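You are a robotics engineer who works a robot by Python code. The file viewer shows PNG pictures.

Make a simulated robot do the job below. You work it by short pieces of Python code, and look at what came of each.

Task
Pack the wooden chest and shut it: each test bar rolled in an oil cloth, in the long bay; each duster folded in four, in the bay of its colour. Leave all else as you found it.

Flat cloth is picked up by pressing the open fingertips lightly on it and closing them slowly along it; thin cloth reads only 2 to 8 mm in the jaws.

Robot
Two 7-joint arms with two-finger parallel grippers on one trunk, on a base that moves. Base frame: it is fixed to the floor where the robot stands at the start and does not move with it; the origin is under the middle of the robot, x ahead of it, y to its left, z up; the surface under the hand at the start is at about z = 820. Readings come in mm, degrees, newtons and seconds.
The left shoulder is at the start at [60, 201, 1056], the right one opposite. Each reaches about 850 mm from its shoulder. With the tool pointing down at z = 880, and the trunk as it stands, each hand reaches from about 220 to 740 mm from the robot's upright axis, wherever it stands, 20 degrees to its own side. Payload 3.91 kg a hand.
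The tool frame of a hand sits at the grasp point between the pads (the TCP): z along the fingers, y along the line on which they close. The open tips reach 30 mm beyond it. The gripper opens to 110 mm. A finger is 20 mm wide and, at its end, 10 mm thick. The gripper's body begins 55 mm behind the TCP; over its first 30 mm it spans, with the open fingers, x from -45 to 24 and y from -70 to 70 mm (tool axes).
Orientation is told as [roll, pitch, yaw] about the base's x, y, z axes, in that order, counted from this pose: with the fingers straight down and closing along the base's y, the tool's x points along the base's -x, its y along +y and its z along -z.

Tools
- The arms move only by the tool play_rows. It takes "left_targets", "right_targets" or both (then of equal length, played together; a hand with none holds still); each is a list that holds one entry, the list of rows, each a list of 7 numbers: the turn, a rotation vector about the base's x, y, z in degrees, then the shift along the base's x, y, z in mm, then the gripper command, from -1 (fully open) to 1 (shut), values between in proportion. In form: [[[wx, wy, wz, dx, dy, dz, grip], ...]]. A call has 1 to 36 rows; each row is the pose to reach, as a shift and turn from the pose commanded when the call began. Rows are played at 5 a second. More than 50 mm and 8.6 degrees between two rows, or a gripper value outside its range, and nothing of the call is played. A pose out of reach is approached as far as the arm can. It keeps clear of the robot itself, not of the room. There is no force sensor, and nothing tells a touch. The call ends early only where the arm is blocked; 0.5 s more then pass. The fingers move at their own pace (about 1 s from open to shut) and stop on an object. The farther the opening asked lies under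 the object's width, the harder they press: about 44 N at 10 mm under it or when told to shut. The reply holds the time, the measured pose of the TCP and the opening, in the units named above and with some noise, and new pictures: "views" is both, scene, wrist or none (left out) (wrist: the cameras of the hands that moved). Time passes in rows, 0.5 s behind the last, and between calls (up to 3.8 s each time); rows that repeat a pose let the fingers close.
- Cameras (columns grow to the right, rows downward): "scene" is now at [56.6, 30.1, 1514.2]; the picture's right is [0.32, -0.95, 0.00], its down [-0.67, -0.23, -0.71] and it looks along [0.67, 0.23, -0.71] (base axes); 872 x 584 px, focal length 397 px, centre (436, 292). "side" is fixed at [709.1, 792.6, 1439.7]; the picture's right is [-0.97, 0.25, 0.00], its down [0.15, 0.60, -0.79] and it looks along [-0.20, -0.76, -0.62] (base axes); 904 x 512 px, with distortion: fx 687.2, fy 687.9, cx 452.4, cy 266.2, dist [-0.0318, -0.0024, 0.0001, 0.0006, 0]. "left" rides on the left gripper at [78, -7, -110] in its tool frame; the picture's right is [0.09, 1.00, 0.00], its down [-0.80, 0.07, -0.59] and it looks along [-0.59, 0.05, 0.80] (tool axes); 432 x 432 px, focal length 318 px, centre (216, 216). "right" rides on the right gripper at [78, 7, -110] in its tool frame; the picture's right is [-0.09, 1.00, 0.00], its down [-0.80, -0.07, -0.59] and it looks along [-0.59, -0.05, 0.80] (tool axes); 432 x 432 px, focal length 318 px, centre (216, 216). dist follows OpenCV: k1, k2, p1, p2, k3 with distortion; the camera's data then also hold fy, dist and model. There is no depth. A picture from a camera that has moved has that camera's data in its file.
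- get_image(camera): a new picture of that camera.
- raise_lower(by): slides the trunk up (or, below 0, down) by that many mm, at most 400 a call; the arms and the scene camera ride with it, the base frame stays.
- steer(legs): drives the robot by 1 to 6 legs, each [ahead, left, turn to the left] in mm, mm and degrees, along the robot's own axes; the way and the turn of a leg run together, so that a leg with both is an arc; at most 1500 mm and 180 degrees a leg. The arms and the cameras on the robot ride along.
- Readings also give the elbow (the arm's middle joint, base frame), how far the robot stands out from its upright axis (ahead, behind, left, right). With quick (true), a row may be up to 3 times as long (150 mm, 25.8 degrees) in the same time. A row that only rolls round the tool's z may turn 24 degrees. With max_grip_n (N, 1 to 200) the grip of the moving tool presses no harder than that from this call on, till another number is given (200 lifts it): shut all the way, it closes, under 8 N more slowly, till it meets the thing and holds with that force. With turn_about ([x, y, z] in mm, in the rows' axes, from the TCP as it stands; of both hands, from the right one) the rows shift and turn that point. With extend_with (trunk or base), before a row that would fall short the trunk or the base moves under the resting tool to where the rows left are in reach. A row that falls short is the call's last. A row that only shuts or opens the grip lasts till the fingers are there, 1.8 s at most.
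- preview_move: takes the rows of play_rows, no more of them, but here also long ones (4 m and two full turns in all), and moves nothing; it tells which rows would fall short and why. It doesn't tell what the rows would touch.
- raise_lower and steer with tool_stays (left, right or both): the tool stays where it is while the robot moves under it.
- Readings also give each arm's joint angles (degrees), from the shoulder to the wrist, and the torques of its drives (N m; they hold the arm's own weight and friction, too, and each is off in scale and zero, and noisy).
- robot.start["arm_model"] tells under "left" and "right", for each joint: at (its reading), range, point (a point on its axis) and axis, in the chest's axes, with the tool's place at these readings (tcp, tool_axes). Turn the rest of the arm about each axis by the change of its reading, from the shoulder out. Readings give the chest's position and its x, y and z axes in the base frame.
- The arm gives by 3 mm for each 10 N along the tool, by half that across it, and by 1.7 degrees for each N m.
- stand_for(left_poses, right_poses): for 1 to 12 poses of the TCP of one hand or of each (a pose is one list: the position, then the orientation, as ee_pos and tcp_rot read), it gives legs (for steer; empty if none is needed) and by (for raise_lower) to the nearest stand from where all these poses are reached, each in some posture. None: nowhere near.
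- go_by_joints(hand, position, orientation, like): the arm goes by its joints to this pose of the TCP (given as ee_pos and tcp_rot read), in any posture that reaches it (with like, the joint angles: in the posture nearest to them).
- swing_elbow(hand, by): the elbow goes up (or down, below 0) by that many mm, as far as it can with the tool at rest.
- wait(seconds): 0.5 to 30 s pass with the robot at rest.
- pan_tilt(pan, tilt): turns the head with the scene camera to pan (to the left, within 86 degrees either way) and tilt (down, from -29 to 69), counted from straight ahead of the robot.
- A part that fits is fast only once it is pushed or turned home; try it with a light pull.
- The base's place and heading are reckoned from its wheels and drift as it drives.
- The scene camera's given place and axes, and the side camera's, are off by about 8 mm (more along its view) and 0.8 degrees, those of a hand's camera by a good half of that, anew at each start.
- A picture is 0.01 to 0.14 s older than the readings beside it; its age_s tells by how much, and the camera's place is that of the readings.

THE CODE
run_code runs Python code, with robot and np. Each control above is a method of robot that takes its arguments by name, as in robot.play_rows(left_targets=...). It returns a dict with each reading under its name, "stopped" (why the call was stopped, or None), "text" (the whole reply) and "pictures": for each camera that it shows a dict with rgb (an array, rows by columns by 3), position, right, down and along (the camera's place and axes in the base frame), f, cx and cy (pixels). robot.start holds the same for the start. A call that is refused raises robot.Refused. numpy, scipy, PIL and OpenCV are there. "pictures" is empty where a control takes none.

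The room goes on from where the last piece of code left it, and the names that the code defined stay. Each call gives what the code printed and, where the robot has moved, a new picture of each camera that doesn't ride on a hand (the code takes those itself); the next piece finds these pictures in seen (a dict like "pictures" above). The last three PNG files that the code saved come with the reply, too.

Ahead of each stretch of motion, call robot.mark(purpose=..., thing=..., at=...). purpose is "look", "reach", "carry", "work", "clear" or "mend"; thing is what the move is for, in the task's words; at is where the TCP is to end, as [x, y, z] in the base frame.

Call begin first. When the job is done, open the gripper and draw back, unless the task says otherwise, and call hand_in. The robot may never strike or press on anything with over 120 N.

Request:
begin()

```text
The code runs in /workdir/runs/start0.
clock: 0.0
left_ee_pos: [420.7, 405.2, 1073.6]
left_tcp_rot: [-0.1, 0.0, 0.1]
left_width: 110.1
left_joint angles: [15.4, 11.7, -2.7, 87.8, -19.2, 74.9, -13.9]
left_joint torques: [-2.54, -10.51, 1.47, -5.59, -0.14, 0.05, 0.03]
left_elbow: [126.3, 331.1, 1358.6]
right_ee_pos: [443.2, -43.3, 1058.1]
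right_tcp_rot: [0.0, 0.1, -0.1]
right_width: 109.9
right_joint angles: [-41.8, 30.6, -16.9, 89.4, -10.0, 70.5, 30.5]
right_joint torques: [-4.18, -10.17, 1.38, -5.82, 0.02, 0.09, -0.02]
right_elbow: [189.7, -196.0, 1369.4]
trunk travel left (down, up): [-500.0, 90.0]
robot x, y, heading: [2.2, -0.4, 0.2]
stands out: [495.0, 287.0, 475.0, 298.0]
chest position: [2.3, 0.5, 1055.5]
chest axes: [[1.0, 0.0, -0.0017], [0.0, 1.0, -0.0008], [0.0017, 0.0008, 1.0]]
head pan, tilt: [18.9, 44.8]
at 0 s; pictures: scene, side
```

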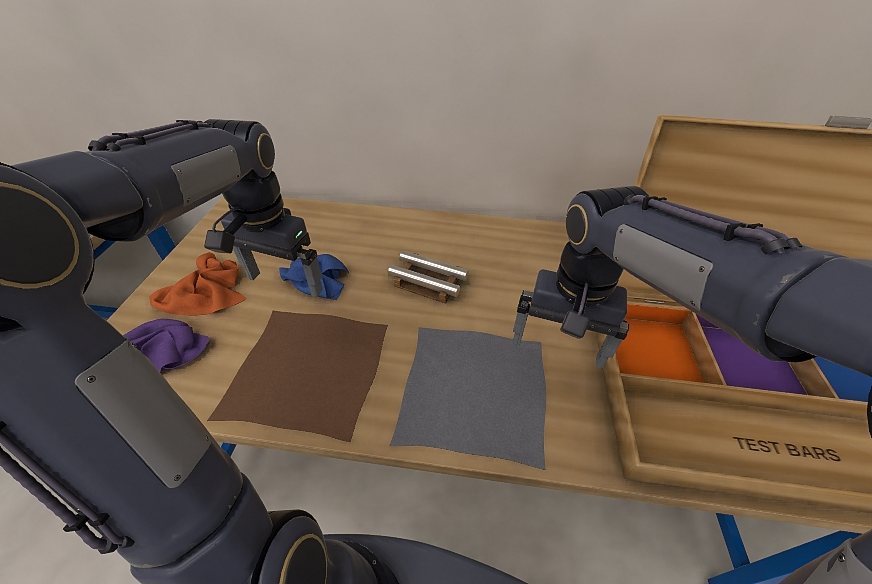

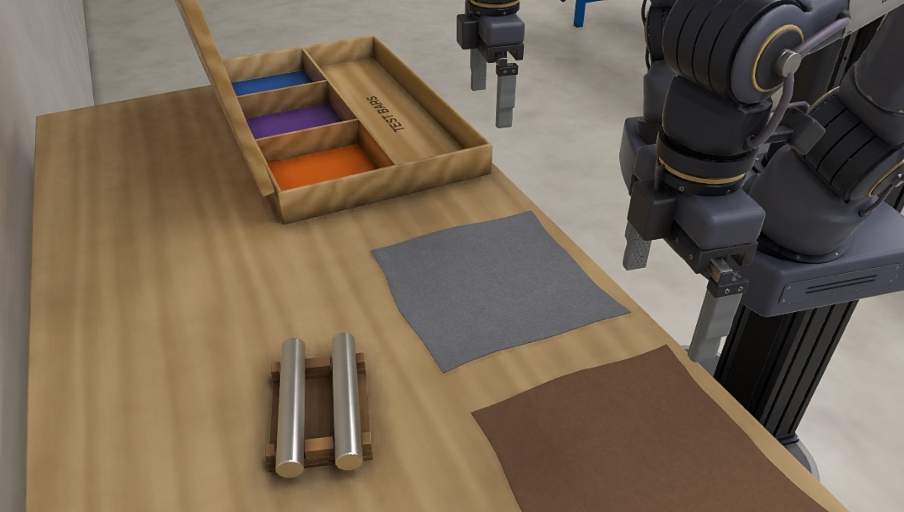

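```python
import json
print({k:(v if k not in('pictures','text') else None) for k,v in robot.start.items()})
for k,p in robot.start['pictures'].items():
    print(k,{a:(b if a!='rgb' else b.shape) for a,b in p.items()})
print(dir(robot))
from PIL import Image
import os
print(os.getcwd(), os.listdir('.'))
```

```text
{'stopped': None, 'text': None, 'clock': 0.0, 'left_ee_pos': [420.7, 405.2, 1073.6], 'left_tcp_rot': [-0.1, 0.0, 0.1], 'left_width': 110.1, 'left_joint angles': [15.4, 11.7, -2.7, 87.8, -19.2, 74.9, -13.9], 'left_joint torques': [-2.54, -10.51, 1.47, -5.59, -0.14, 0.05, 0.03], 'left_elbow': [126.3, 331.1, 1358.6], 'right_ee_pos': [443.2, -43.3, 1058.1], 'right_tcp_rot': [0.0, 0.1, -0.1], 'right_width': 109.9, 'right_joint angles': [-41.8, 30.6, -16.9, 89.4, -10.0, 70.5, 30.5], 'right_joint torques': [-4.18, -10.17, 1.38, -5.82, 0.02, 0.09, -0.02], 'right_elbow': [189.7, -196.0, 1369.4], 'trunk travel left (down, up)': [-500.0, 90.0], 'robot x, y, heading': [2.2, -0.4, 0.2], 'stands out': [495.0, 287.0, 475.0, 298.0], 'chest position': [2.3, 0.5, 1055.5], 'chest axes': [[1.0, 0.0, -0.0017], [0.0, 1.0, -0.0008], [0.0017, 0.0008, 1.0]], 'head pan, tilt': [18.9, 44.8], 'pictures': None, 'arm_model': {'left': {'at': [15.39, 11.74, -2.72, 87.78, -19.16, 74.86, -13.88], 'range': [[-129.0, 129.0], [-84.0, 118.0], [-147.0, 147.0], [2.0, 152.0], [-164.0, 164.0], [-115.0, 115.0], [-172.0, 172.0]], 'point': [[58.5, 145.5, -150.7], [58.3, 200.5, 0.5], [78.0, 239.6, 91.9], [124.1, 330.9, 305.3], [217.7, 354.0, 279.5], [416.6, 403.2, 224.6], [416.8, 403.3, 154.6]], 'axis': [[-0.0016, 0.3421, 0.9397], [-0.2648, 0.906, -0.3303], [-0.1947, -0.3857, -0.9019], [-0.3092, 0.8967, -0.3167], [-0.9377, -0.2319, 0.2588], [-0.24, 0.9708, 0.0003], [-0.0023, -0.0008, 1.0]], 'slides': [False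, False, False, False, False, False, False], 'tcp': [417.1, 403.4, 19.6], 'tool_axes': [[-1.0, -0.0001, -0.0023], [-0.0001, 1.0, 0.0009], [0.0023, 0.0008, -1.0]]}, 'right': {'at': [-41.79, 30.55, -16.92, 89.43, -9.96, 70.48, 30.53], 'range': [[-129.0, 129.0], [-84.0, 118.0], [-147.0, 147.0], [2.0, 152.0], [-164.0, 164.0], [-115.0, 115.0], [-172.0, 172.0]], 'point': [[58.5, -147.0, -151.0], [58.3, -202.3, 0.1], [96.5, -200.1, 94.0], [185.8, -194.8, 313.1], [267.0, -147.0, 279.9], [439.4, -45.3, 209.5], [439.5, -45.3, 139.5]], 'axis': [[0.0016, 0.3437, -0.9391], [-0.6668, 0.7002, 0.2552], [0.3775, 0.0221, 0.9258], [-0.4509, 0.8776, 0.1629], [0.8126, 0.4791, -0.332], [-0.508, 0.8614, -0.0003], [0.0022, 0.0009, -1.0]], 'slides': [False, False, False, False, False, False, False], 'tcp': [439.8, -45.2, 4.5], 'tool_axes': [[-1.0, 0.0, -0.0022], [0.0, 1.0, 0.0009], [0.0022, 0.0009, -1.0]]}}}
scene {'position': array([  56.6,   30.1, 1514.2]), 'right': array([ 3.242e-01, -9.460e-01,  3.000e-04]), 'down': array([-0.6674, -0.2289, -0.7086]), 'along': array([ 0.6704,  0.2296, -0.7056]), 'f': 396.7, 'cx': 436.0, 'cy': 292.0, 'age_s': 0.025, 'rgb': (584, 872, 3)}
right {'position': array([ 366.1,  -36.4, 1168.2]), 'right': array([ 0.0886,  0.996 , -0.0025]), 'down': array([ 0.8021, -0.0699,  0.5931]), 'along': array([ 0.5907, -0.0546, -0.8051]), 'f': 317.5, 'cx': 216.0, 'cy': 216.0, 'age_s': 0.043, 'rgb': (432, 432, 3)}
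left {'position': array([ 342.6,  398.1, 1181.7]), 'right': array([-0.0881,  0.9961, -0.0011]), 'down': array([0.8012, 0.0715, 0.5942]), 'along': array([ 0.5919,  0.0515, -0.8044]), 'f': 317.5, 'cx': 216.0, 'cy': 216.0, 'age_s': 0.048, 'rgb': (432, 432, 3)}
side {'position': array([ 709.1,  792.6, 1439.7]), 'right': array([-0.9685,  0.2489,  0.    ]), 'down': array([ 0.1531,  0.5958, -0.7884]), 'along': array([-0.1962, -0.7636, -0.6152]), 'f': 687.2, 'cx': 452.4, 'cy': 266.2, 'fy': 687.9, 'dist': array([-0.0318, -0.0024,  0.0001,  0.0006,  0.    ]), 'model': 'radial', 'age_s': 0.063, 'rgb': (512, 904, 3)}
['Refused', '__class__', '__delattr__', '__dict__', '__dir__', '__doc__', '__eq__', '__firstlineno__', '__format__', '__ge__', '__getattr__', '__getattribute__', '__getstate__', '__gt__', '__hash__', '__init__', '__init_subclass__', '__le__', '__lt__', '__module__', '__ne__', '__new__', '__reduce__', '__reduce_ex__', '__repr__', '__setattr__', '__sizeof__', '__static_attributes__', '__str__', '__subclasshook__', '__weakref__', '_answer', '_n', 'start']
/workdir/runs/start0 ['now.json', '.link', '.new', '.mark', '.shown', 'printed.txt', 'pics']
at 0 s; pictures: none, as the robot has not moved
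```

```python
import cv2
from scipy.spatial.transform import Rotation as Rot
np.set_printoptions(precision=1, suppress=True, linewidth=150)
def ray(p,u,v):
    f=p['f']; fy=p.get('fy',f)
    if 'dist' in p:
        K=np.array([[f,0,p['cx']],[0,fy,p['cy']],[0,0,1]])
        x,y=cv2.undistortPoints(np.array([[[u,v]]],float),K,np.array(p['dist'],float))[0,0]
    else:
        x,y=(u-p['cx'])/f,(v-p['cy'])/fy
    d=np.array(p['along'])+x*np.array(p['right'])+y*np.array(p['down'])
    return np.array(p['position'],float),d/np.linalg.norm(d)
def onz(p,u,v,z=820):
    o,d=ray(p,u,v); return o+d*(z-o[2])/d[2]
def proj(p,P):
    P=np.atleast_2d(np.array(P,float))-p['position']
    x=P@p['right']/(P@p['along']); y=P@p['down']/(P@p['along'])
    if 'dist' in p:
        k1,k2,p1,p2,k3=p['dist']; r=x*x+y*y; s=1+k1*r+k2*r*r+k3*r**3
        x,y=x*s+2*p1*x*y+p2*(r+2*x*x), y*s+p1*(r+2*y*y)+2*p2*x*y
    return np.stack([p['cx']+p['f']*x,p['cy']+p.get('fy',p['f'])*y],1)
def tri(*obs):
    A=np.zeros((3,3));b=np.zeros(3);rs=[]
    for p,u,v in obs:
        o,d=ray(p,u,v);M=np.eye(3)-np.outer(d,d);A+=M;b+=M@o;rs.append((M,o))
    X=np.linalg.solve(A,b)
    return X,[round(float(np.linalg.norm(M@(X-o))),1) for M,o in rs]
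def crop(p,name,box=None,s=2,grid=0):
    im=p['rgb'] if isinstance(p,dict) else p
    if box is None: box=(0,0,im.shape[1],im.shape[0])
    c=cv2.resize(np.ascontiguousarray(im[box[1]:box[3],box[0]:box[2]]),None,fx=s,fy=s,interpolation=cv2.INTER_CUBIC)
    if grid:
        for u in range((box[0]//grid+1)*grid,box[2],grid):
            X=int((u-box[0]+.5)*s); cv2.line(c,(X,0),(X,8),(255,255,0),1); cv2.putText(c,str(u),(X-12,20),0,0.4,(255,255,0),1)
        for v in range((box[1]//grid+1)*grid,box[3],grid):
            Y=int((v-box[1]+.5)*s); cv2.line(c,(0,Y),(8,Y),(255,255,0),1); cv2.putText(c,str(v),(10,Y+4),0,0.4,(255,255,0),1)
    Image.fromarray(c).save(name)
def ortho(p,name,xr,yr,z=820,s=1.5,marks=(),step=50):
    # top view; up = +x, left = +y
    xs=np.arange(xr[1],xr[0],-1/s); ys=np.arange(yr[1],yr[0],-1/s)
    X,Y=np.meshgrid(xs,ys,indexing='ij')
    P=np.stack([X.ravel(),Y.ravel(),np.full(X.size,z)],1)
    uv=proj(p,P).astype(np.float32).reshape(*X.shape,2)
    im=cv2.remap(p['rgb'],uv[...,0],uv[...,1],cv2.INTER_CUBIC)
    raw=im.copy()
    for x in range(int(np.ceil(xr[0]/step))*step,int(xr[1]),step):
        r=int((xr[1]-x)*s); cv2.putText(im,str(x),(2,r+4),0,0.4,(255,255,0),1)
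        for y in range(int(np.ceil(yr[0]/step))*step,int(yr[1]),step):
            c=int((yr[1]-y)*s); cv2.drawMarker(im,(c,r),(255,255,0),cv2.MARKER_CROSS,5,1)
    for y in range(int(np.ceil(yr[0]/step))*step,int(yr[1]),step):
        c=int((yr[1]-y)*s); cv2.putText(im,str(y),(c-12,12),0,0.4,(255,255,0),1)
    for m in marks:
        cv2.circle(im,(int((yr[1]-m[1])*s),int((xr[1]-m[0])*s)),4,(0,255,0),1)
    if name: Image.fromarray(im).save(name)
    return raw
S0=robot.start['pictures']
crop(S0['scene'],'a.png',(90,190,480,460),3,20)
ortho(S0['scene'],'b.png',(200,900),(-600,900),s=1)
Image.fromarray(np.hstack([S0['left']['rgb'],S0['right']['rgb']])).resize((1728,864),Image.BICUBIC).save('c.png')
```

```text
at 0 s; pictures: a.png, b.png, c.png
```

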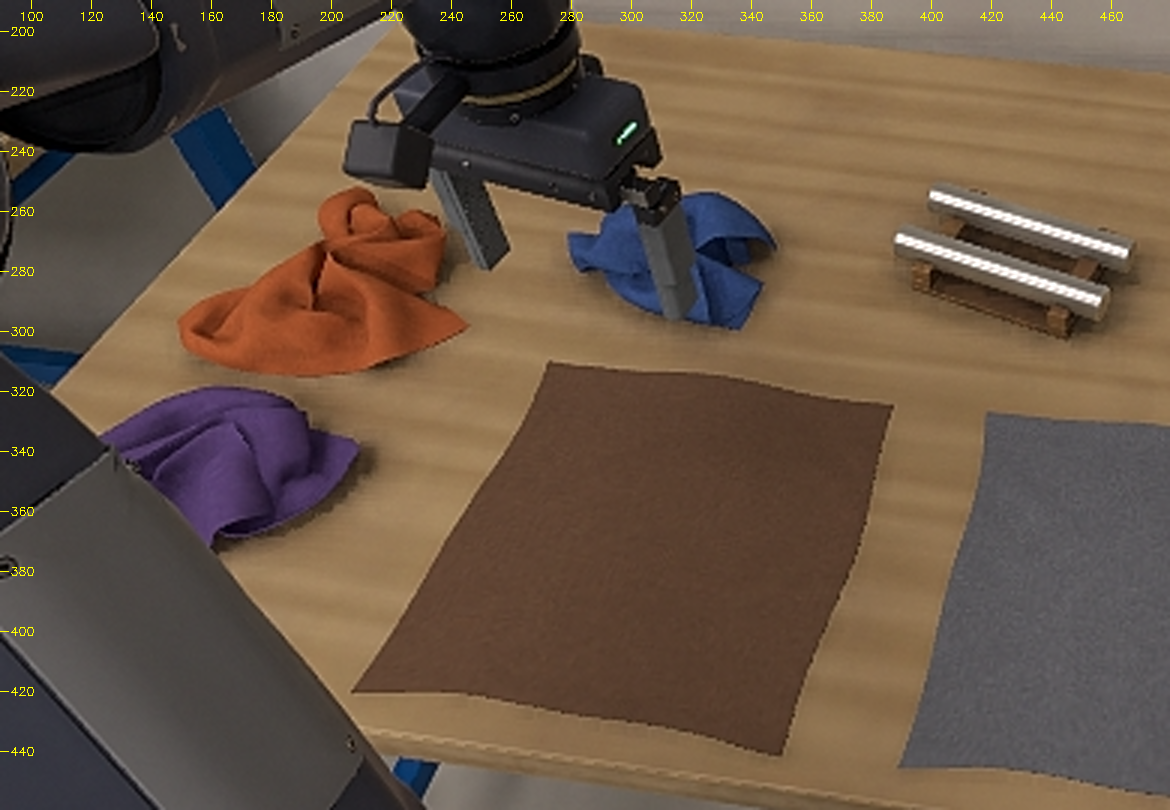

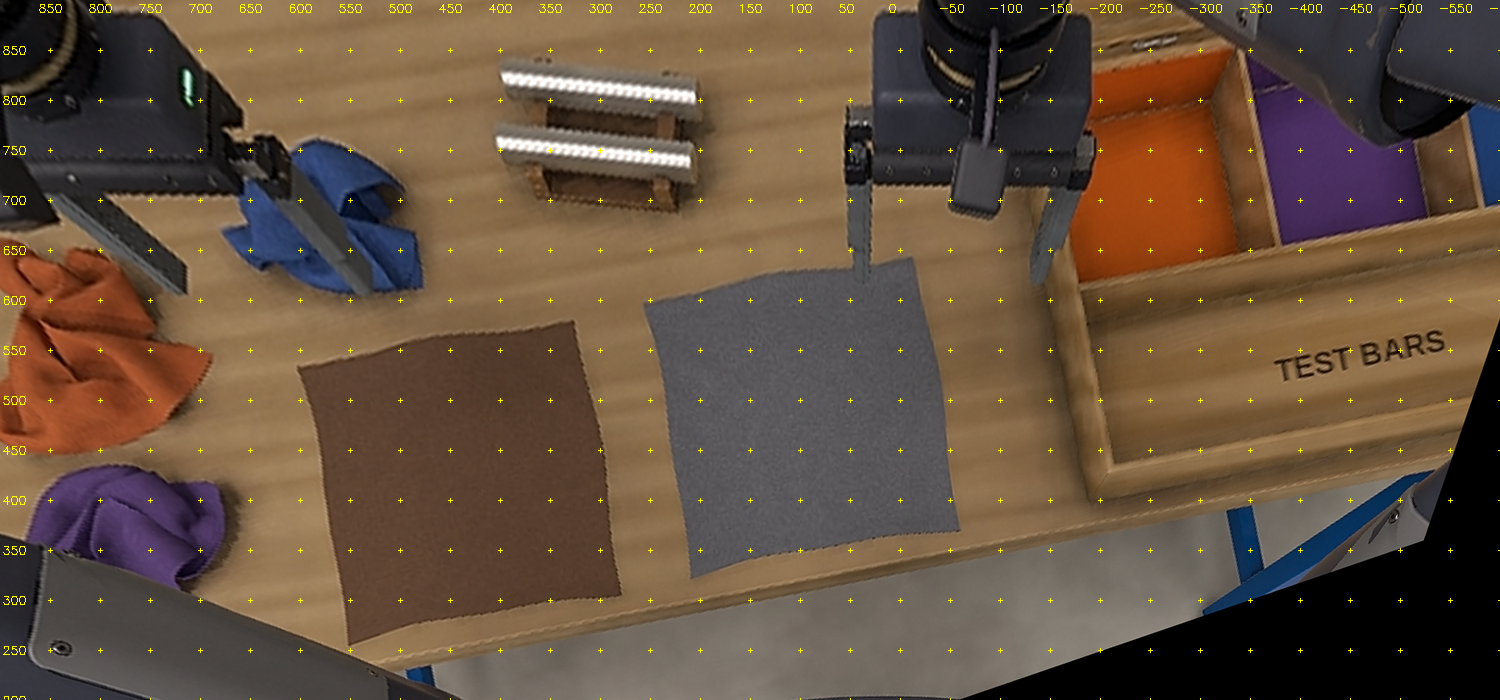

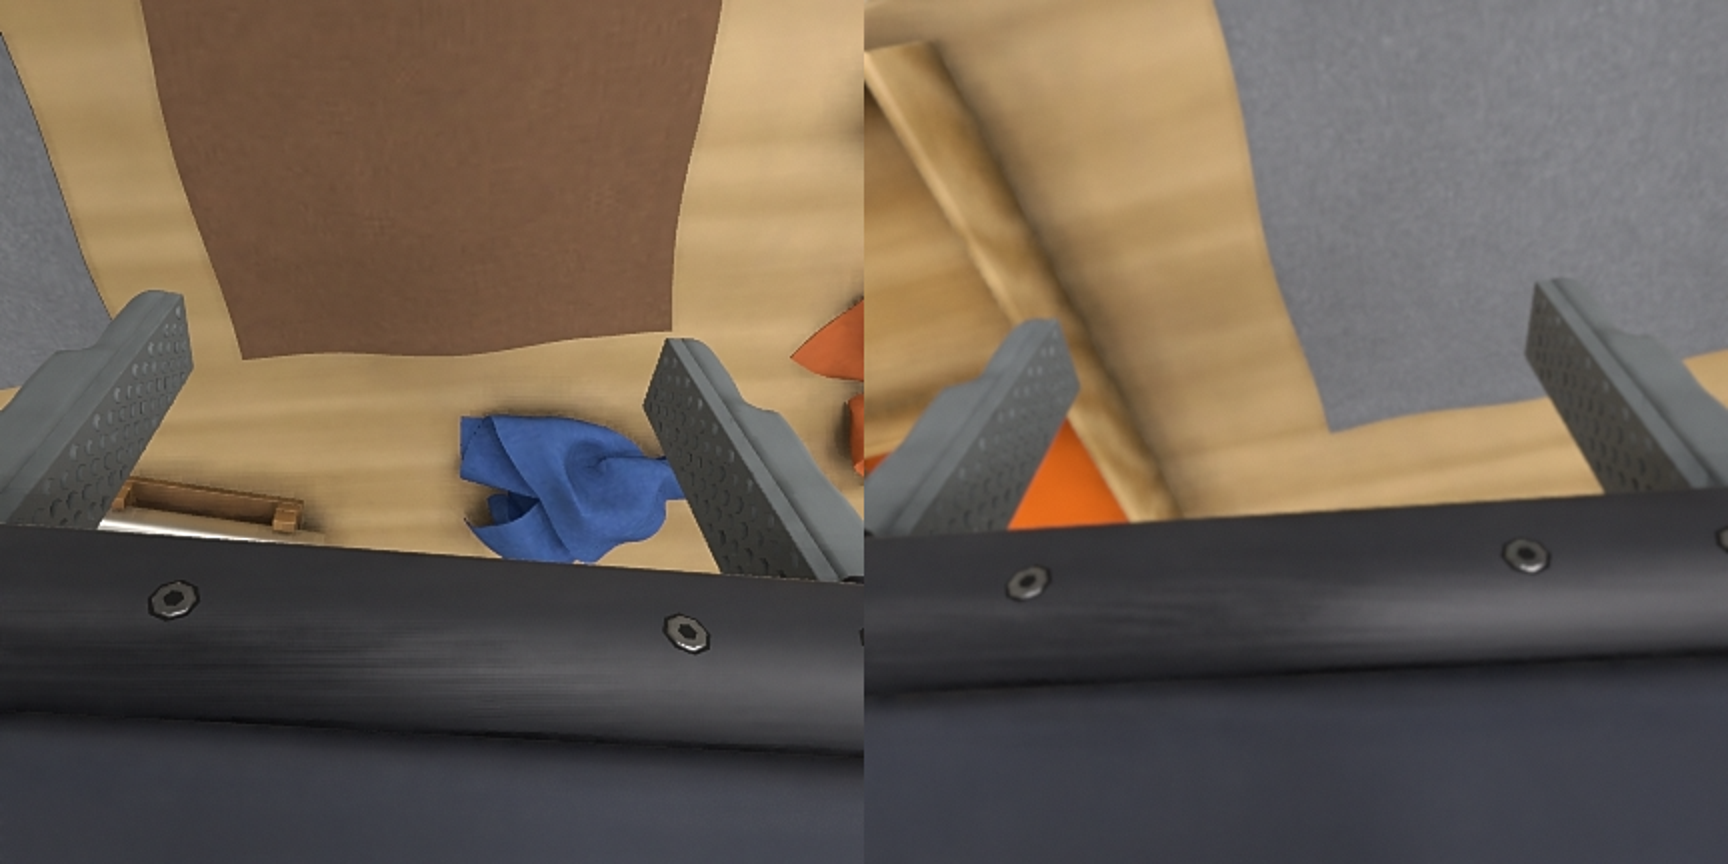

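```python
crop(S0['side'],'a.png',(160,0,540,240),4,20)
crop(S0['side'],'b.png',(240,310,400,500),5,10)
crop(S0['scene'],'c.png',(370,235,490,320),10,10)
```

```text
at 0 s; pictures: a.png, b.png, c.png
```

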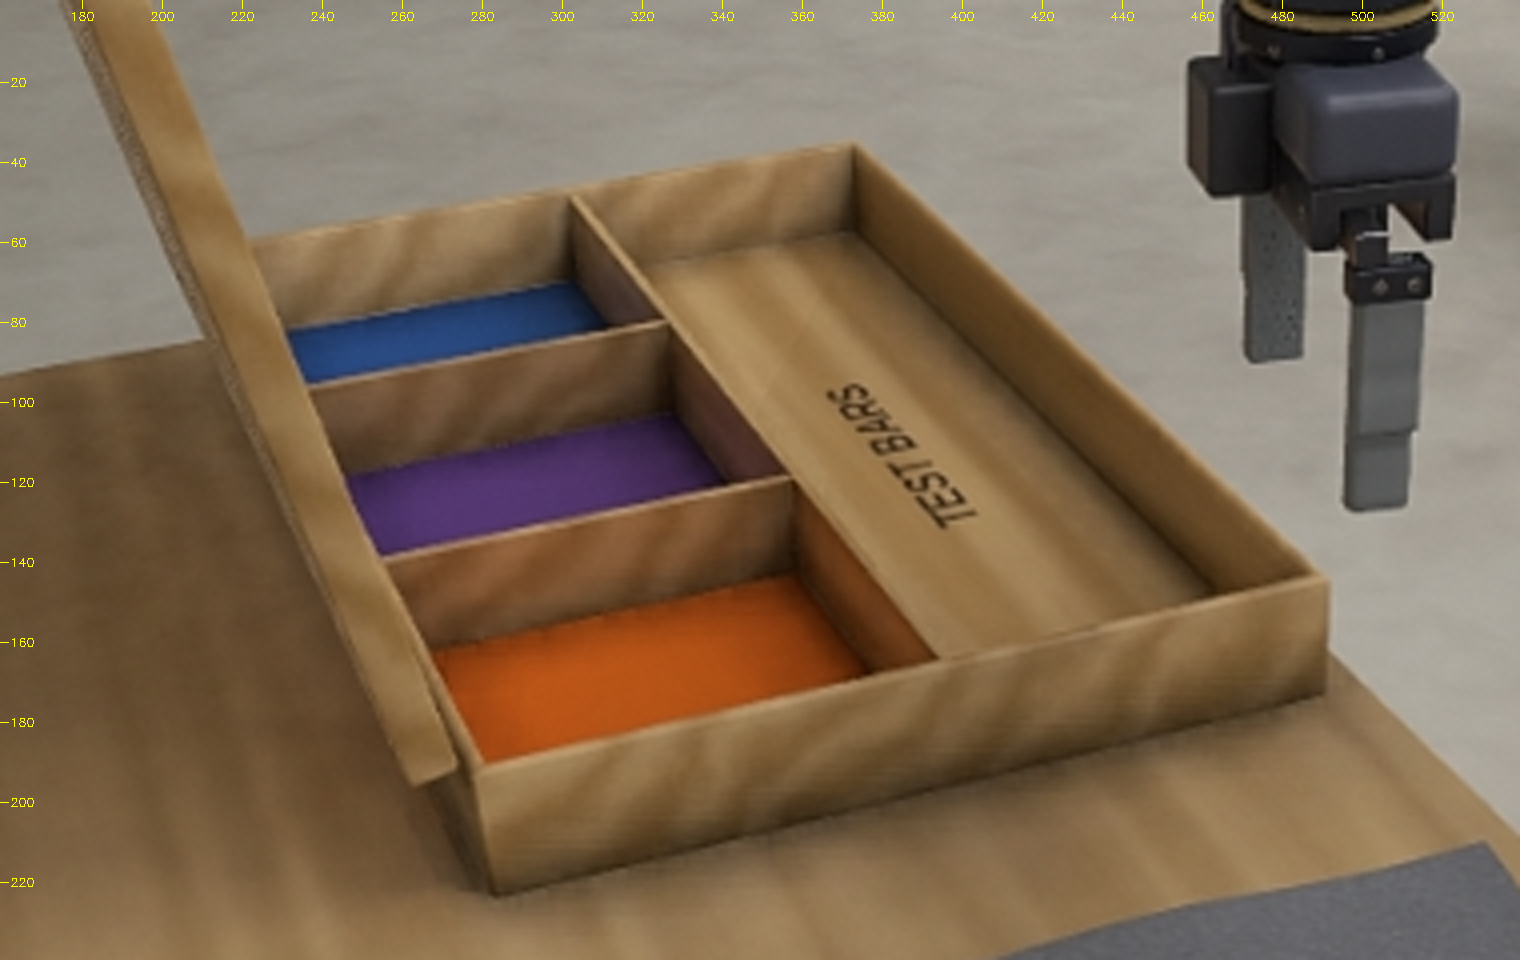

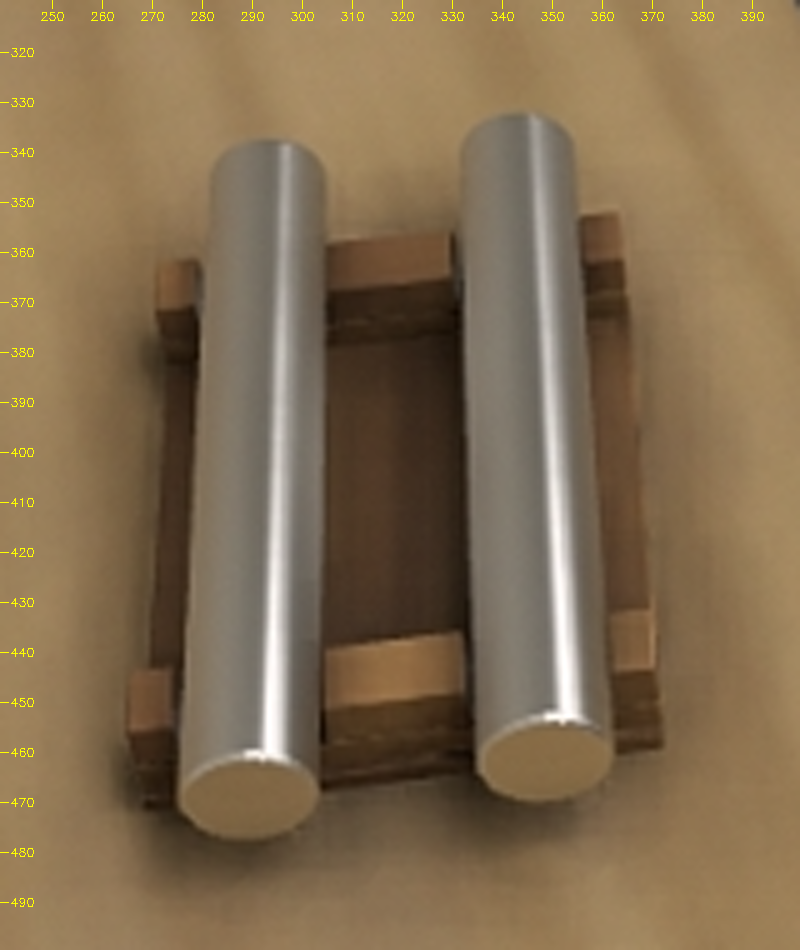

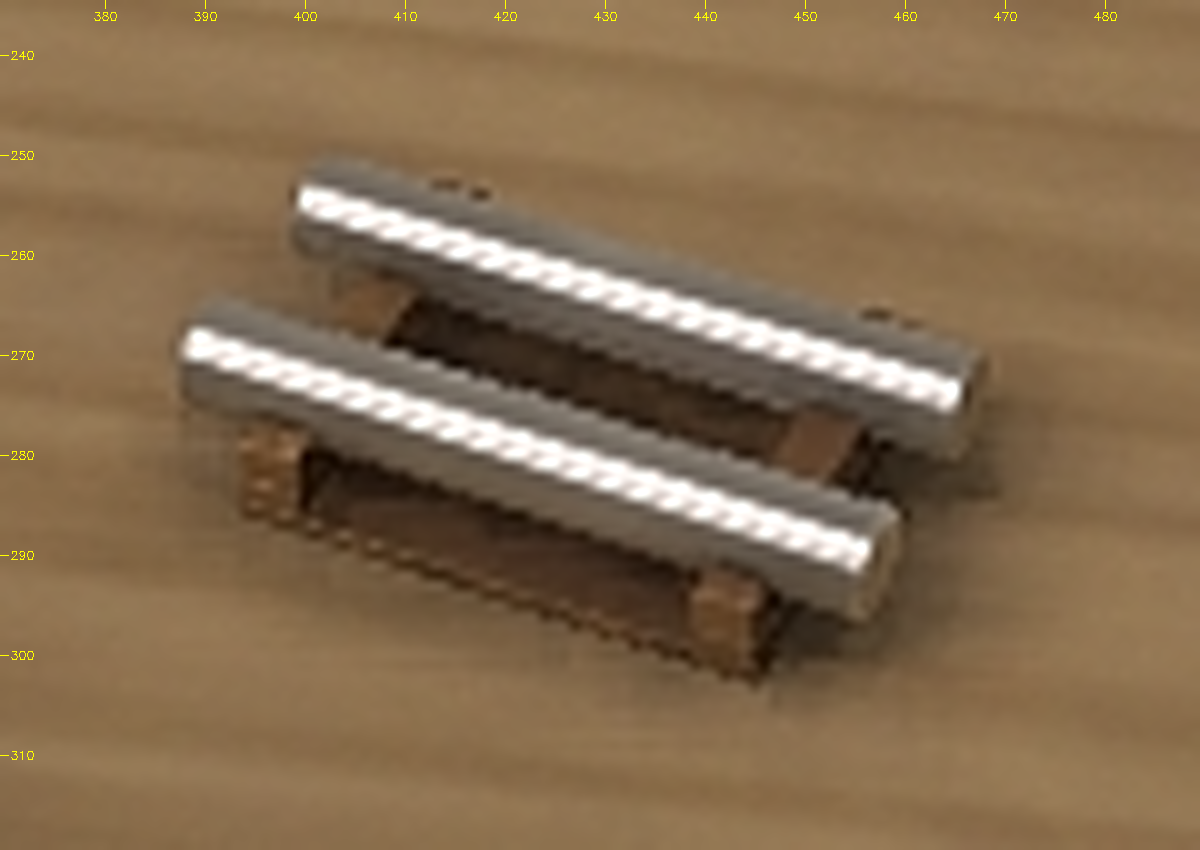

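```python
sc,sd,lf,rt=S0['scene'],S0['side'],S0['left'],S0['right']
def corner(p,u,v,w=3):
    g=cv2.cvtColor(p['rgb'],cv2.COLOR_RGB2GRAY).astype(np.float32)
    return cv2.cornerSubPix(g,np.array([[[u,v]]],np.float32),(w,w),(-1,-1),(3,30,0.01))[0,0]
pts={'gFL':[(sc,418.3,327),(sd,443,372)],
'gFR':[(sc,541.5,342),(sd,371,250.5),(rt,233,216)],
'gNR':[(sc,545.5,470),(sd,531,210.5)],
'gNL':[(sc,389.5,445.5),(sd,631,312.5)],
'bFR':[(sc,387.5,324.7),(sd,471,412),(lf,121.5,179.5)],
'bNR':[(sc,350.3,441.7),(sd,667,345)],
'bFL':[(sc,272.3,310.3),(lf,335.5,165)],
'bar1L':[(sc,389.3,269.5),(sd,348.6,461)],
'bar2L':[(sc,400.5,255),(sd,289.2,468.5)],
'bar1R':[(sc,457.3,290.7),(sd,343.3,338.7)],
'bar2R':[(sc,466.3,274.7),(sd,293.3,344)],
}
for k,o in pts.items():
    print(k,tri(*o),[onz(*a)[:2] for a in o])
for k,uv in dict(NLb=(491,172.5),FLb=(283.5,223.5)).items(): print(k,onz(sd,*uv))
for z in (870,875,880,885,890):
    print(z,[onz(sd,*uv,z)[:2] for uv in [(491.5,144),(279.5,191.5),(373,35.3),(303,48.3),(327,80),(357.5,119),(395,164.5)]])
crop(sc,'a.png',(580,100,872,540),3,20)
ortho(sd,'b.png',(200,1100),(-900,600),s=1)
```

```text
gFL (array([579.1, 248.6, 844.5]), [1.9, 1.9]) [array([596.2, 257.5]), array([575. , 224.4])]
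gFR (array([622.8, -25.2, 833.9]), [14.0, 0.4, 14.0]) [array([644. , -14.3]), array([621. , -44.5]), array([623.6, -36.9])]
gNR (array([360.9, -59. , 839.6]), [1.0, 1.0]) [array([368.9, -60.9]), array([350.1, -87.9])]
gNL (array([315.1, 202.6, 840. ]), [1.3, 1.3]) [array([321.7, 208.6]), array([303. , 181.9])]
bFR (array([557.3, 307.6, 841.8]), [9.3, 6.7, 12.4]) [array([579.7, 326.7]), array([558.7, 293.4]), array([560.7, 293.1])]
bNR (array([299. , 269.8, 840.7]), [1.5, 1.5]) [array([305.2, 278.1]), array([285.9, 250.7])]
bFL (array([465.3, 519.3, 920.6]), [2.1, 2.1]) [array([532.1, 603. ]), array([515.4, 564.8])]
bar1L (array([703.4, 369.4, 874.8]), [2.5, 2.5]) [array([755.6, 399.3]), array([704.8, 325.9])]
bar2L (array([761. , 364.4, 876.1]), [1.9, 1.9]) [array([820.4, 394.4]), array([767.7, 319.9])]
bar1R (array([687.1, 193.3, 873.1]), [1.3, 1.3]) [array([737.7, 207.3]), array([686. , 135.7])]
bar2R (array([745.3, 188.5, 874. ]), [1.1, 1.1]) [array([801.8, 202.3]), array([749.5, 129.6])]
NLb [ 377.7 -221.4  820. ]
FLb [ 745.1 -151.   820. ]
870 [array([ 375. , -233.3]), array([ 743. , -166.6]), array([ 488.4, -827. ]), array([ 657.1, -783.9]), array([ 623.4, -587. ]), array([ 587.8, -389.8]), array([ 551.6, -204.6])]
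875 [array([ 377.9, -224.3]), array([ 742.7, -158.2]), array([ 490.3, -812.8]), array([ 657.6, -770. ]), array([ 624.1, -574.9]), array([ 588.9, -379.4]), array([ 552.9, -195.8])]
880 [array([ 380.9, -215.3]), array([ 742.4, -149.8]), array([ 492.3, -798.6]), array([ 658. , -756.2]), array([ 624.9, -562.8]), array([ 590., -369.]), array([ 554.3, -187.1])]
885 [array([ 383.8, -206.3]), array([ 742.1, -141.4]), array([ 494.2, -784.4]), array([ 658.5, -742.4]), array([ 625.6, -550.7]), array([ 591. , -358.6]), array([ 555.7, -178.3])]
890 [array([ 386.7, -197.3]), array([ 741.8, -133. ]), array([ 496.2, -770.1]), array([ 659. , -728.5]), array([ 626.4, -538.6]), array([ 592.1, -348.3]), array([ 557.1, -169.6])]
at 0 s; pictures: a.png, b.png
```

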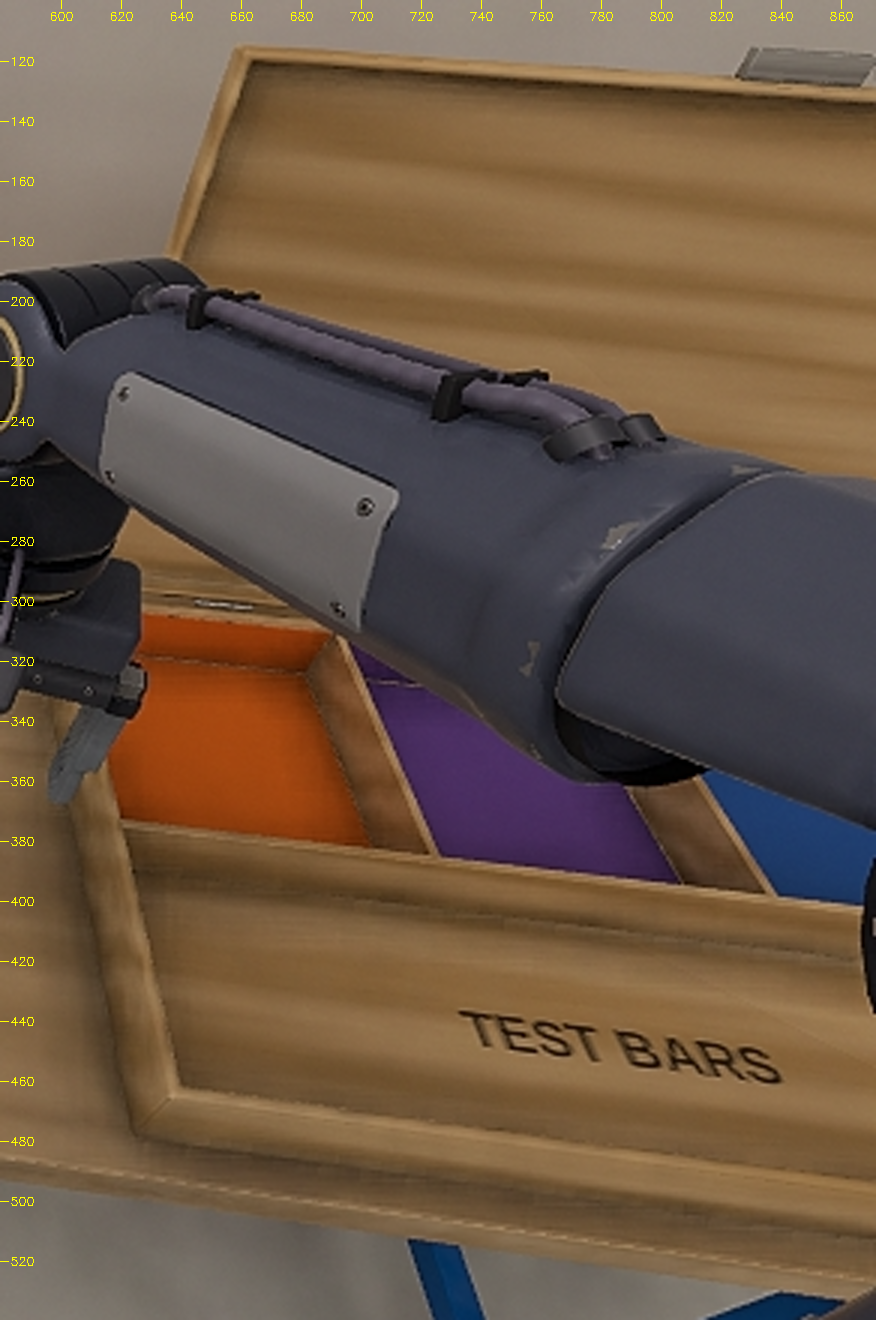

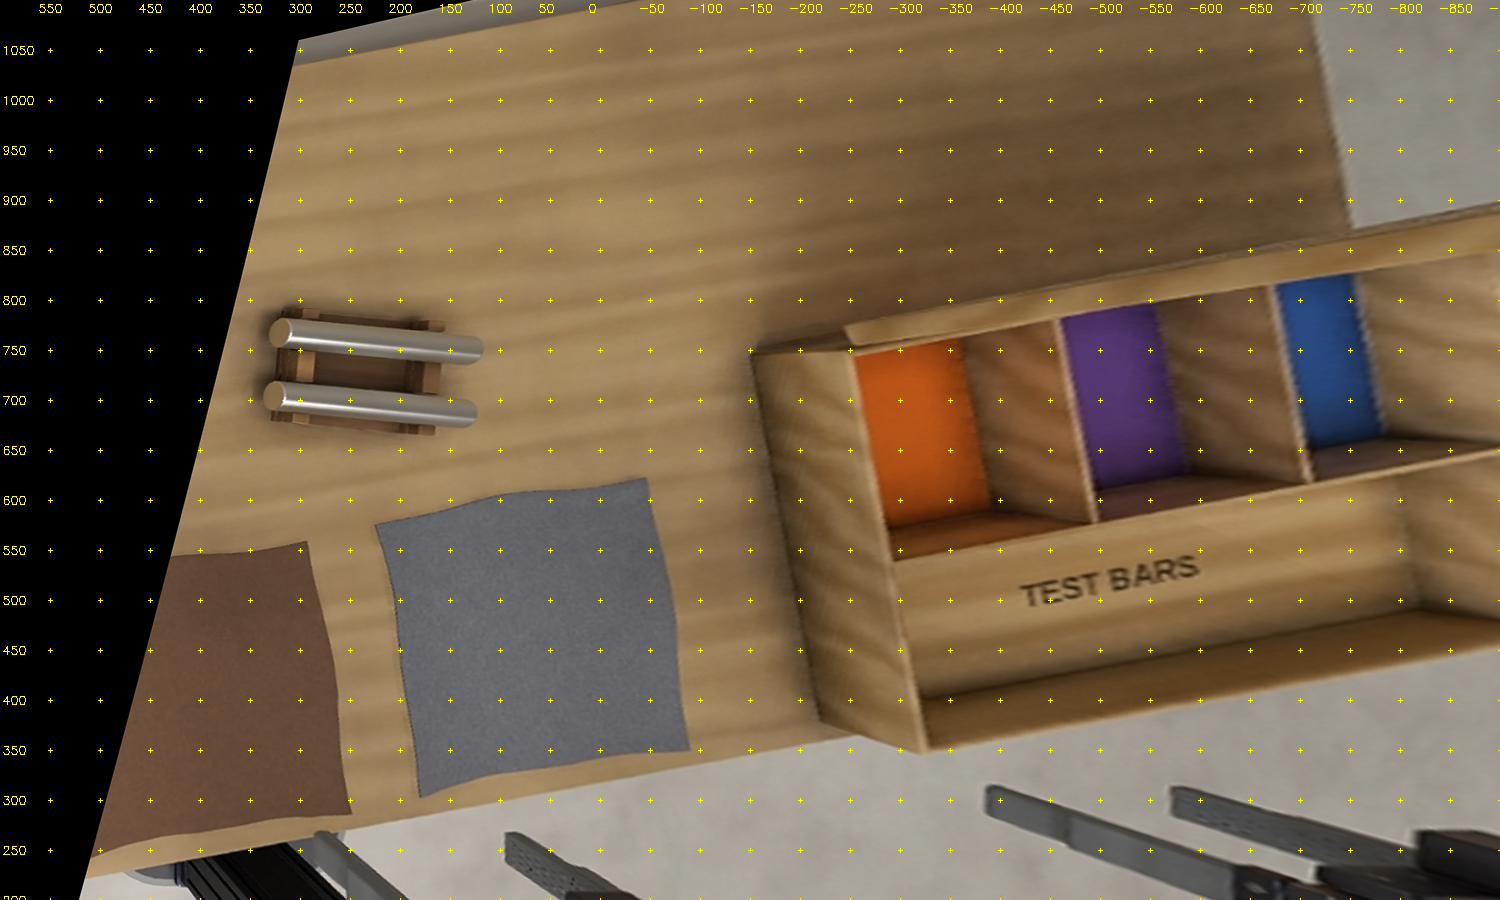

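```python
R0=np.diag([-1.,1,-1])
def Rtool(rpy): return Rot.from_euler('xyz',rpy,degrees=True).as_matrix()@R0
def tipcorners(r,h):
    R=Rtool(r[h+'_tcp_rot']);p=np.array(r[h+'_ee_pos']);w=r[h+'_width']/2
    return {(sx,sy,o):p+R@np.array([sx*10,sy*(w+o*10),30]) for sx in(-1,1) for sy in(-1,1) for o in (0,1)}
def overlay(p,P,box,s,grid=10):
    crop(p,'t.png',box,s,grid); c=np.array(Image.open('t.png'))
    for u,v in proj(p,P): cv2.circle(c,(int((u-box[0]+.5)*s),int((v-box[1]+.5)*s)),2,(255,0,0),-1)
    return c
st=robot.start
PL=list(tipcorners(st,'left').values());PR=list(tipcorners(st,'right').values())
a=overlay(sc,PL,(230,250,340,310),7); b=overlay(sc,PR,(505,320,615,380),7)
Image.fromarray(np.vstack([a,b])).save('a.png')
a=overlay(sd,PL,(610,240,740,380),5); b=overlay(sd,PR,(430,40,560,180),5)
Image.fromarray(np.hstack([a,b])).save('b.png')
a=overlay(lf,PL,(40,120,400,240),4,20); b=overlay(rt,PR,(40,120,400,240),4,20)
Image.fromarray(np.vstack([a,b])).save('c.png')
```

```text
at 0 s; pictures: b.png, t.png, c.png
```

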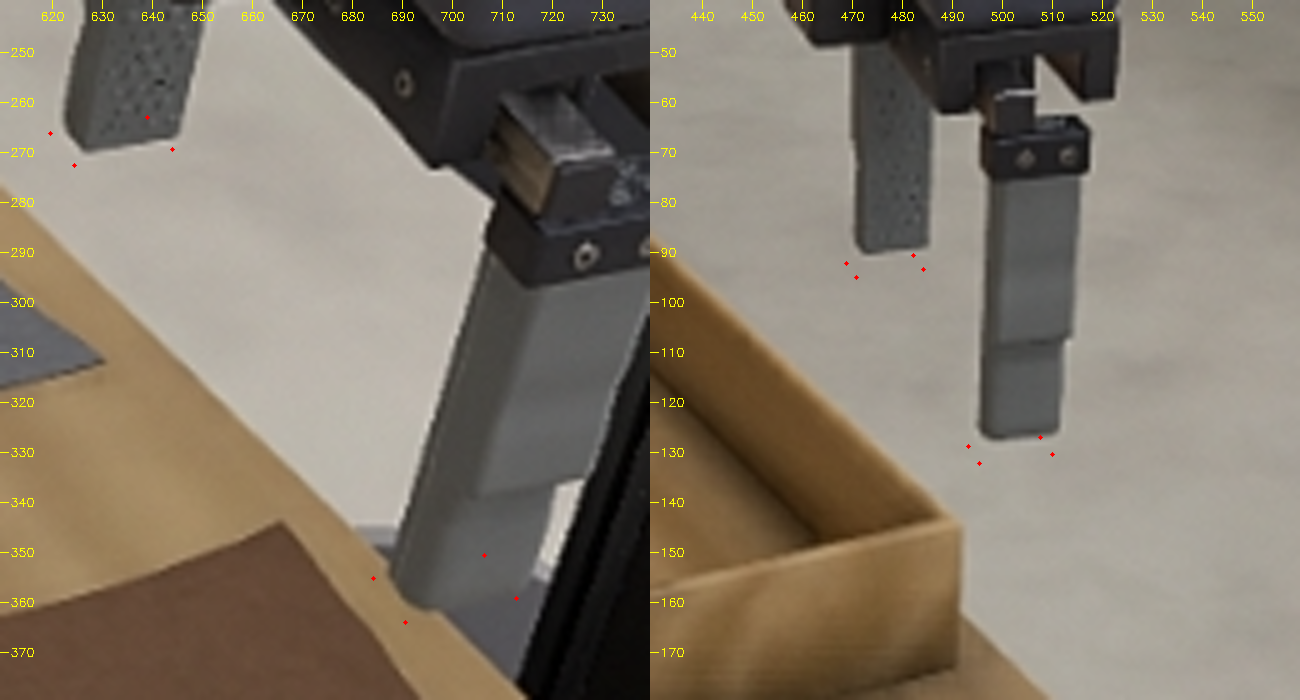

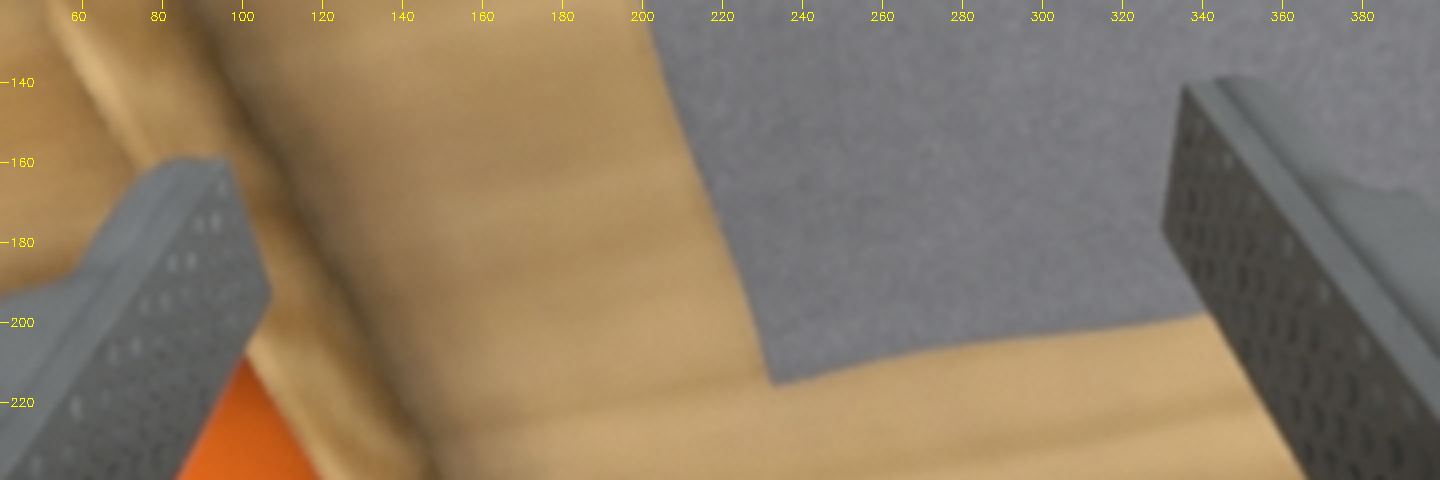

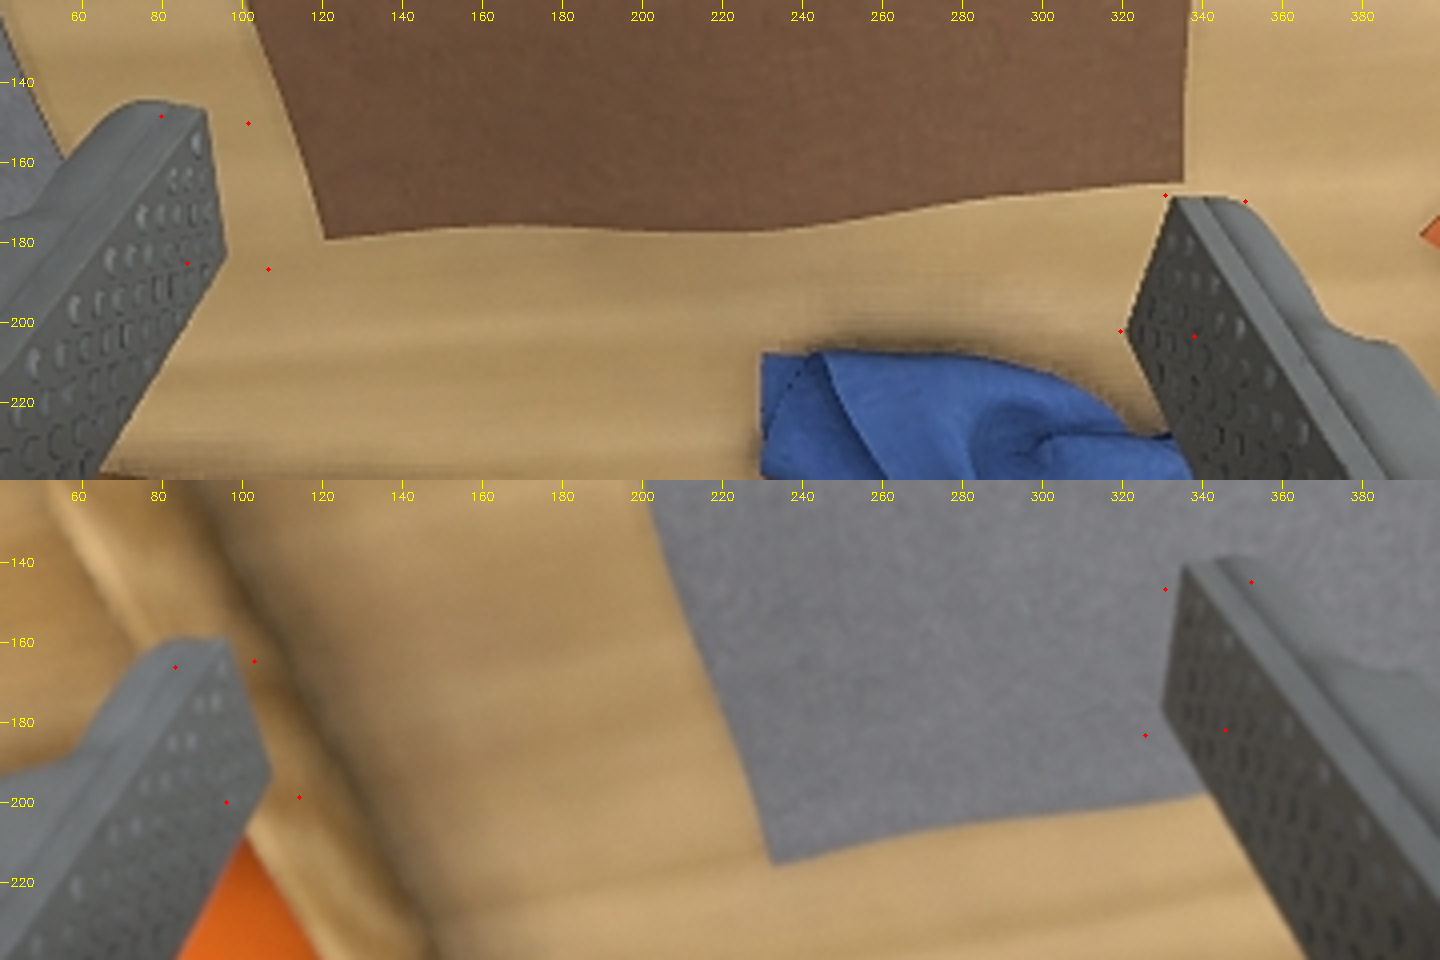

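View /workdir/runs/start0/a.png

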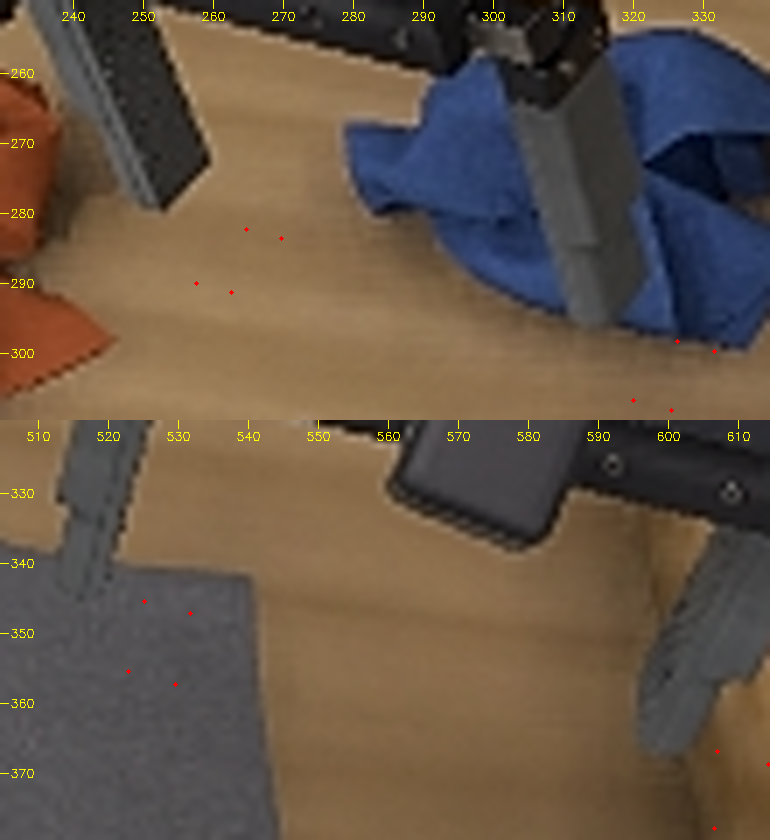

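```python
from scipy.optimize import least_squares
CORR={k:np.zeros(6) for k in('scene','side','left','right')}
def corr(p,c):
    M=np.stack([p['right'],p['down'],p['along']],1).astype(float)
    U,_,Vt=np.linalg.svd(M);M=U@Vt
    q=dict(p); q['position']=np.array(p['position'])+M@c[3:]
    M2=M@Rot.from_rotvec(c[:3],degrees=True).as_matrix()
    q['right'],q['down'],q['along']=M2.T
    return q
TL=tipcorners(st,'left');TR=tipcorners(st,'right')
KNOWN=[ # cam name, raw pic, 3D, uv, sigma
('scene',sc,TL[(1,1,0)],(252.7,279.8),1),('scene',sc,TL[(-1,1,0)],(259.5,272.3),1),
('scene',sc,TL[(1,-1,1)],(315.6,296.5),1.2),('scene',sc,TR[(1,1,0)],(519.3,345.8),1.2),
('scene',sc,TR[(1,-1,0)],(596.3,366.5),1.5),
('side',sd,TL[(-1,-1,0)],(626.3,270.2),1),('side',sd,TL[(1,-1,0)],(645.3,267),1),('side',sd,TL[(-1,1,1)],(692.7,361.7),1.5),
('side',sd,TR[(-1,-1,0)],(472,90.3),1),('side',sd,TR[(1,-1,0)],(485.2,88.8),1),('side',sd,TR[(-1,1,1)],(496.8,127.7),1),('side',sd,TR[(1,1,1)],(511.4,126.2),1),
('left',lf,TL[(1,-1,0)],(91,146.8),1.5),('left',lf,TL[(-1,-1,0)],(96.3,183.5),1.5),('left',lf,TL[(1,1,0)],(332.5,168.6),1.5),('left',lf,TL[(-1,1,0)],(321,202.3),1.5),
('right',rt,TR[(1,-1,0)],(96,158.6),1.5),('right',rt,TR[(-1,-1,0)],(107.5,193.5),1.5),('right',rt,TR[(1,1,0)],(335.3,140.6),1.5),('right',rt,TR[(-1,1,0)],(330,177),1.5)]
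nm={id(sc):'scene',id(sd):'side',id(lf):'left',id(rt):'right'}
FREE={k:([(nm[id(p)],p,(u,v)) for p,u,v in o], k[0] in 'gb' and not k.startswith('bar')) for k,o in pts.items()}
FREE['oC']=([('scene',sc,(246,298)),('left',lf,(394.5,178.3))],False)
FREE['chNLb']=([('scene',sc,(624.5,477.5)),('side',sd,(491,172.7))],False)
FREE['chNLt']=([('scene',sc,(636.3,466.5)),('side',sd,(491.5,144))],False)
ZT=[820,4]
def BA():
    global CORR,ztab
    keys=list(FREE); cams=list(CORR)
    X0=[tri(*[(corr(p,CORR[n]),*uv) for n,p,uv in FREE[k][0]])[0] for k in keys]
    def f(x):
        C={c:x[6*i:6*i+6] for i,c in enumerate(cams)}; z=x[24]; X=x[25:].reshape(-1,3); r=[[(z-ZT[0])/ZT[1]]]
        for c in cams:
            s=1 if c in('scene','side') else .55
            r.append(C[c]/(s*np.array([.8,.8,.8,6,6,10])))
        for n,p,P,uv,s in KNOWN: r.append((proj(corr(p,C[n]),P)[0]-uv)/s)
        for k,P in zip(keys,X):
            for n,p,uv in FREE[k][0]: r.append((proj(corr(p,C[n]),P)[0]-uv)/.7)
            if FREE[k][1]: r.append([(P[2]-z-1)/.7])
        return np.concatenate(r)
    s=least_squares(f,np.concatenate([np.concatenate([CORR[c] for c in cams]),[820],np.ravel(X0)]),loss='soft_l1')
    CORR={c:s.x[6*i:6*i+6] for i,c in enumerate(cams)}; ztab=s.x[24]
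    print('rms',np.sqrt(np.mean(s.fun**2)),'z',ztab)
    for c in cams: print(c,np.round(CORR[c],2).tolist())
    return dict(zip(keys,s.x[25:].reshape(-1,3)))
PX=BA()
for k,v in PX.items(): print(k,v)
def cam(name,pics=None):
    p=pics[name] if pics is not None else robot.get_image(camera=name)['pictures'][name]
    q=corr(p,CORR[name]); q['raw']=p; return q
```

```text
rms 0.4925835849050574 z 819.9220553778541
scene [-0.8, 1.1, -0.28, 1.73, 8.08, -0.54]
side [-0.2, -0.23, -0.14, 2.91, 0.92, 7.35]
left [0.27, -0.01, -0.35, 2.14, 0.45, 7.61]
right [0.19, 0.06, -0.09, 0.61, 2.26, 7.64]
gFL [576.1 229.2 821. ]
gFR [623.5 -36.3 820.9]
gNR [355.  -80.8 820.6]
gNL [308.1 185.8 820.9]
bFR [559.8 297.1 821. ]
bNR [291.5 253.7 821. ]
bFL [513.7 563.  820.9]
bar1L [703.6 350.5 849.1]
bar2L [763.  345.2 849.3]
bar1R [686.8 172.6 849.9]
bar2R [746.6 167.1 849.9]
oC [522.7 640.2 825.4]
chNLb [ 384.6 -208.6  821. ]
chNLt [ 383.5 -209.   875.4]
at 0 s; pictures: none, as the robot has not moved
```

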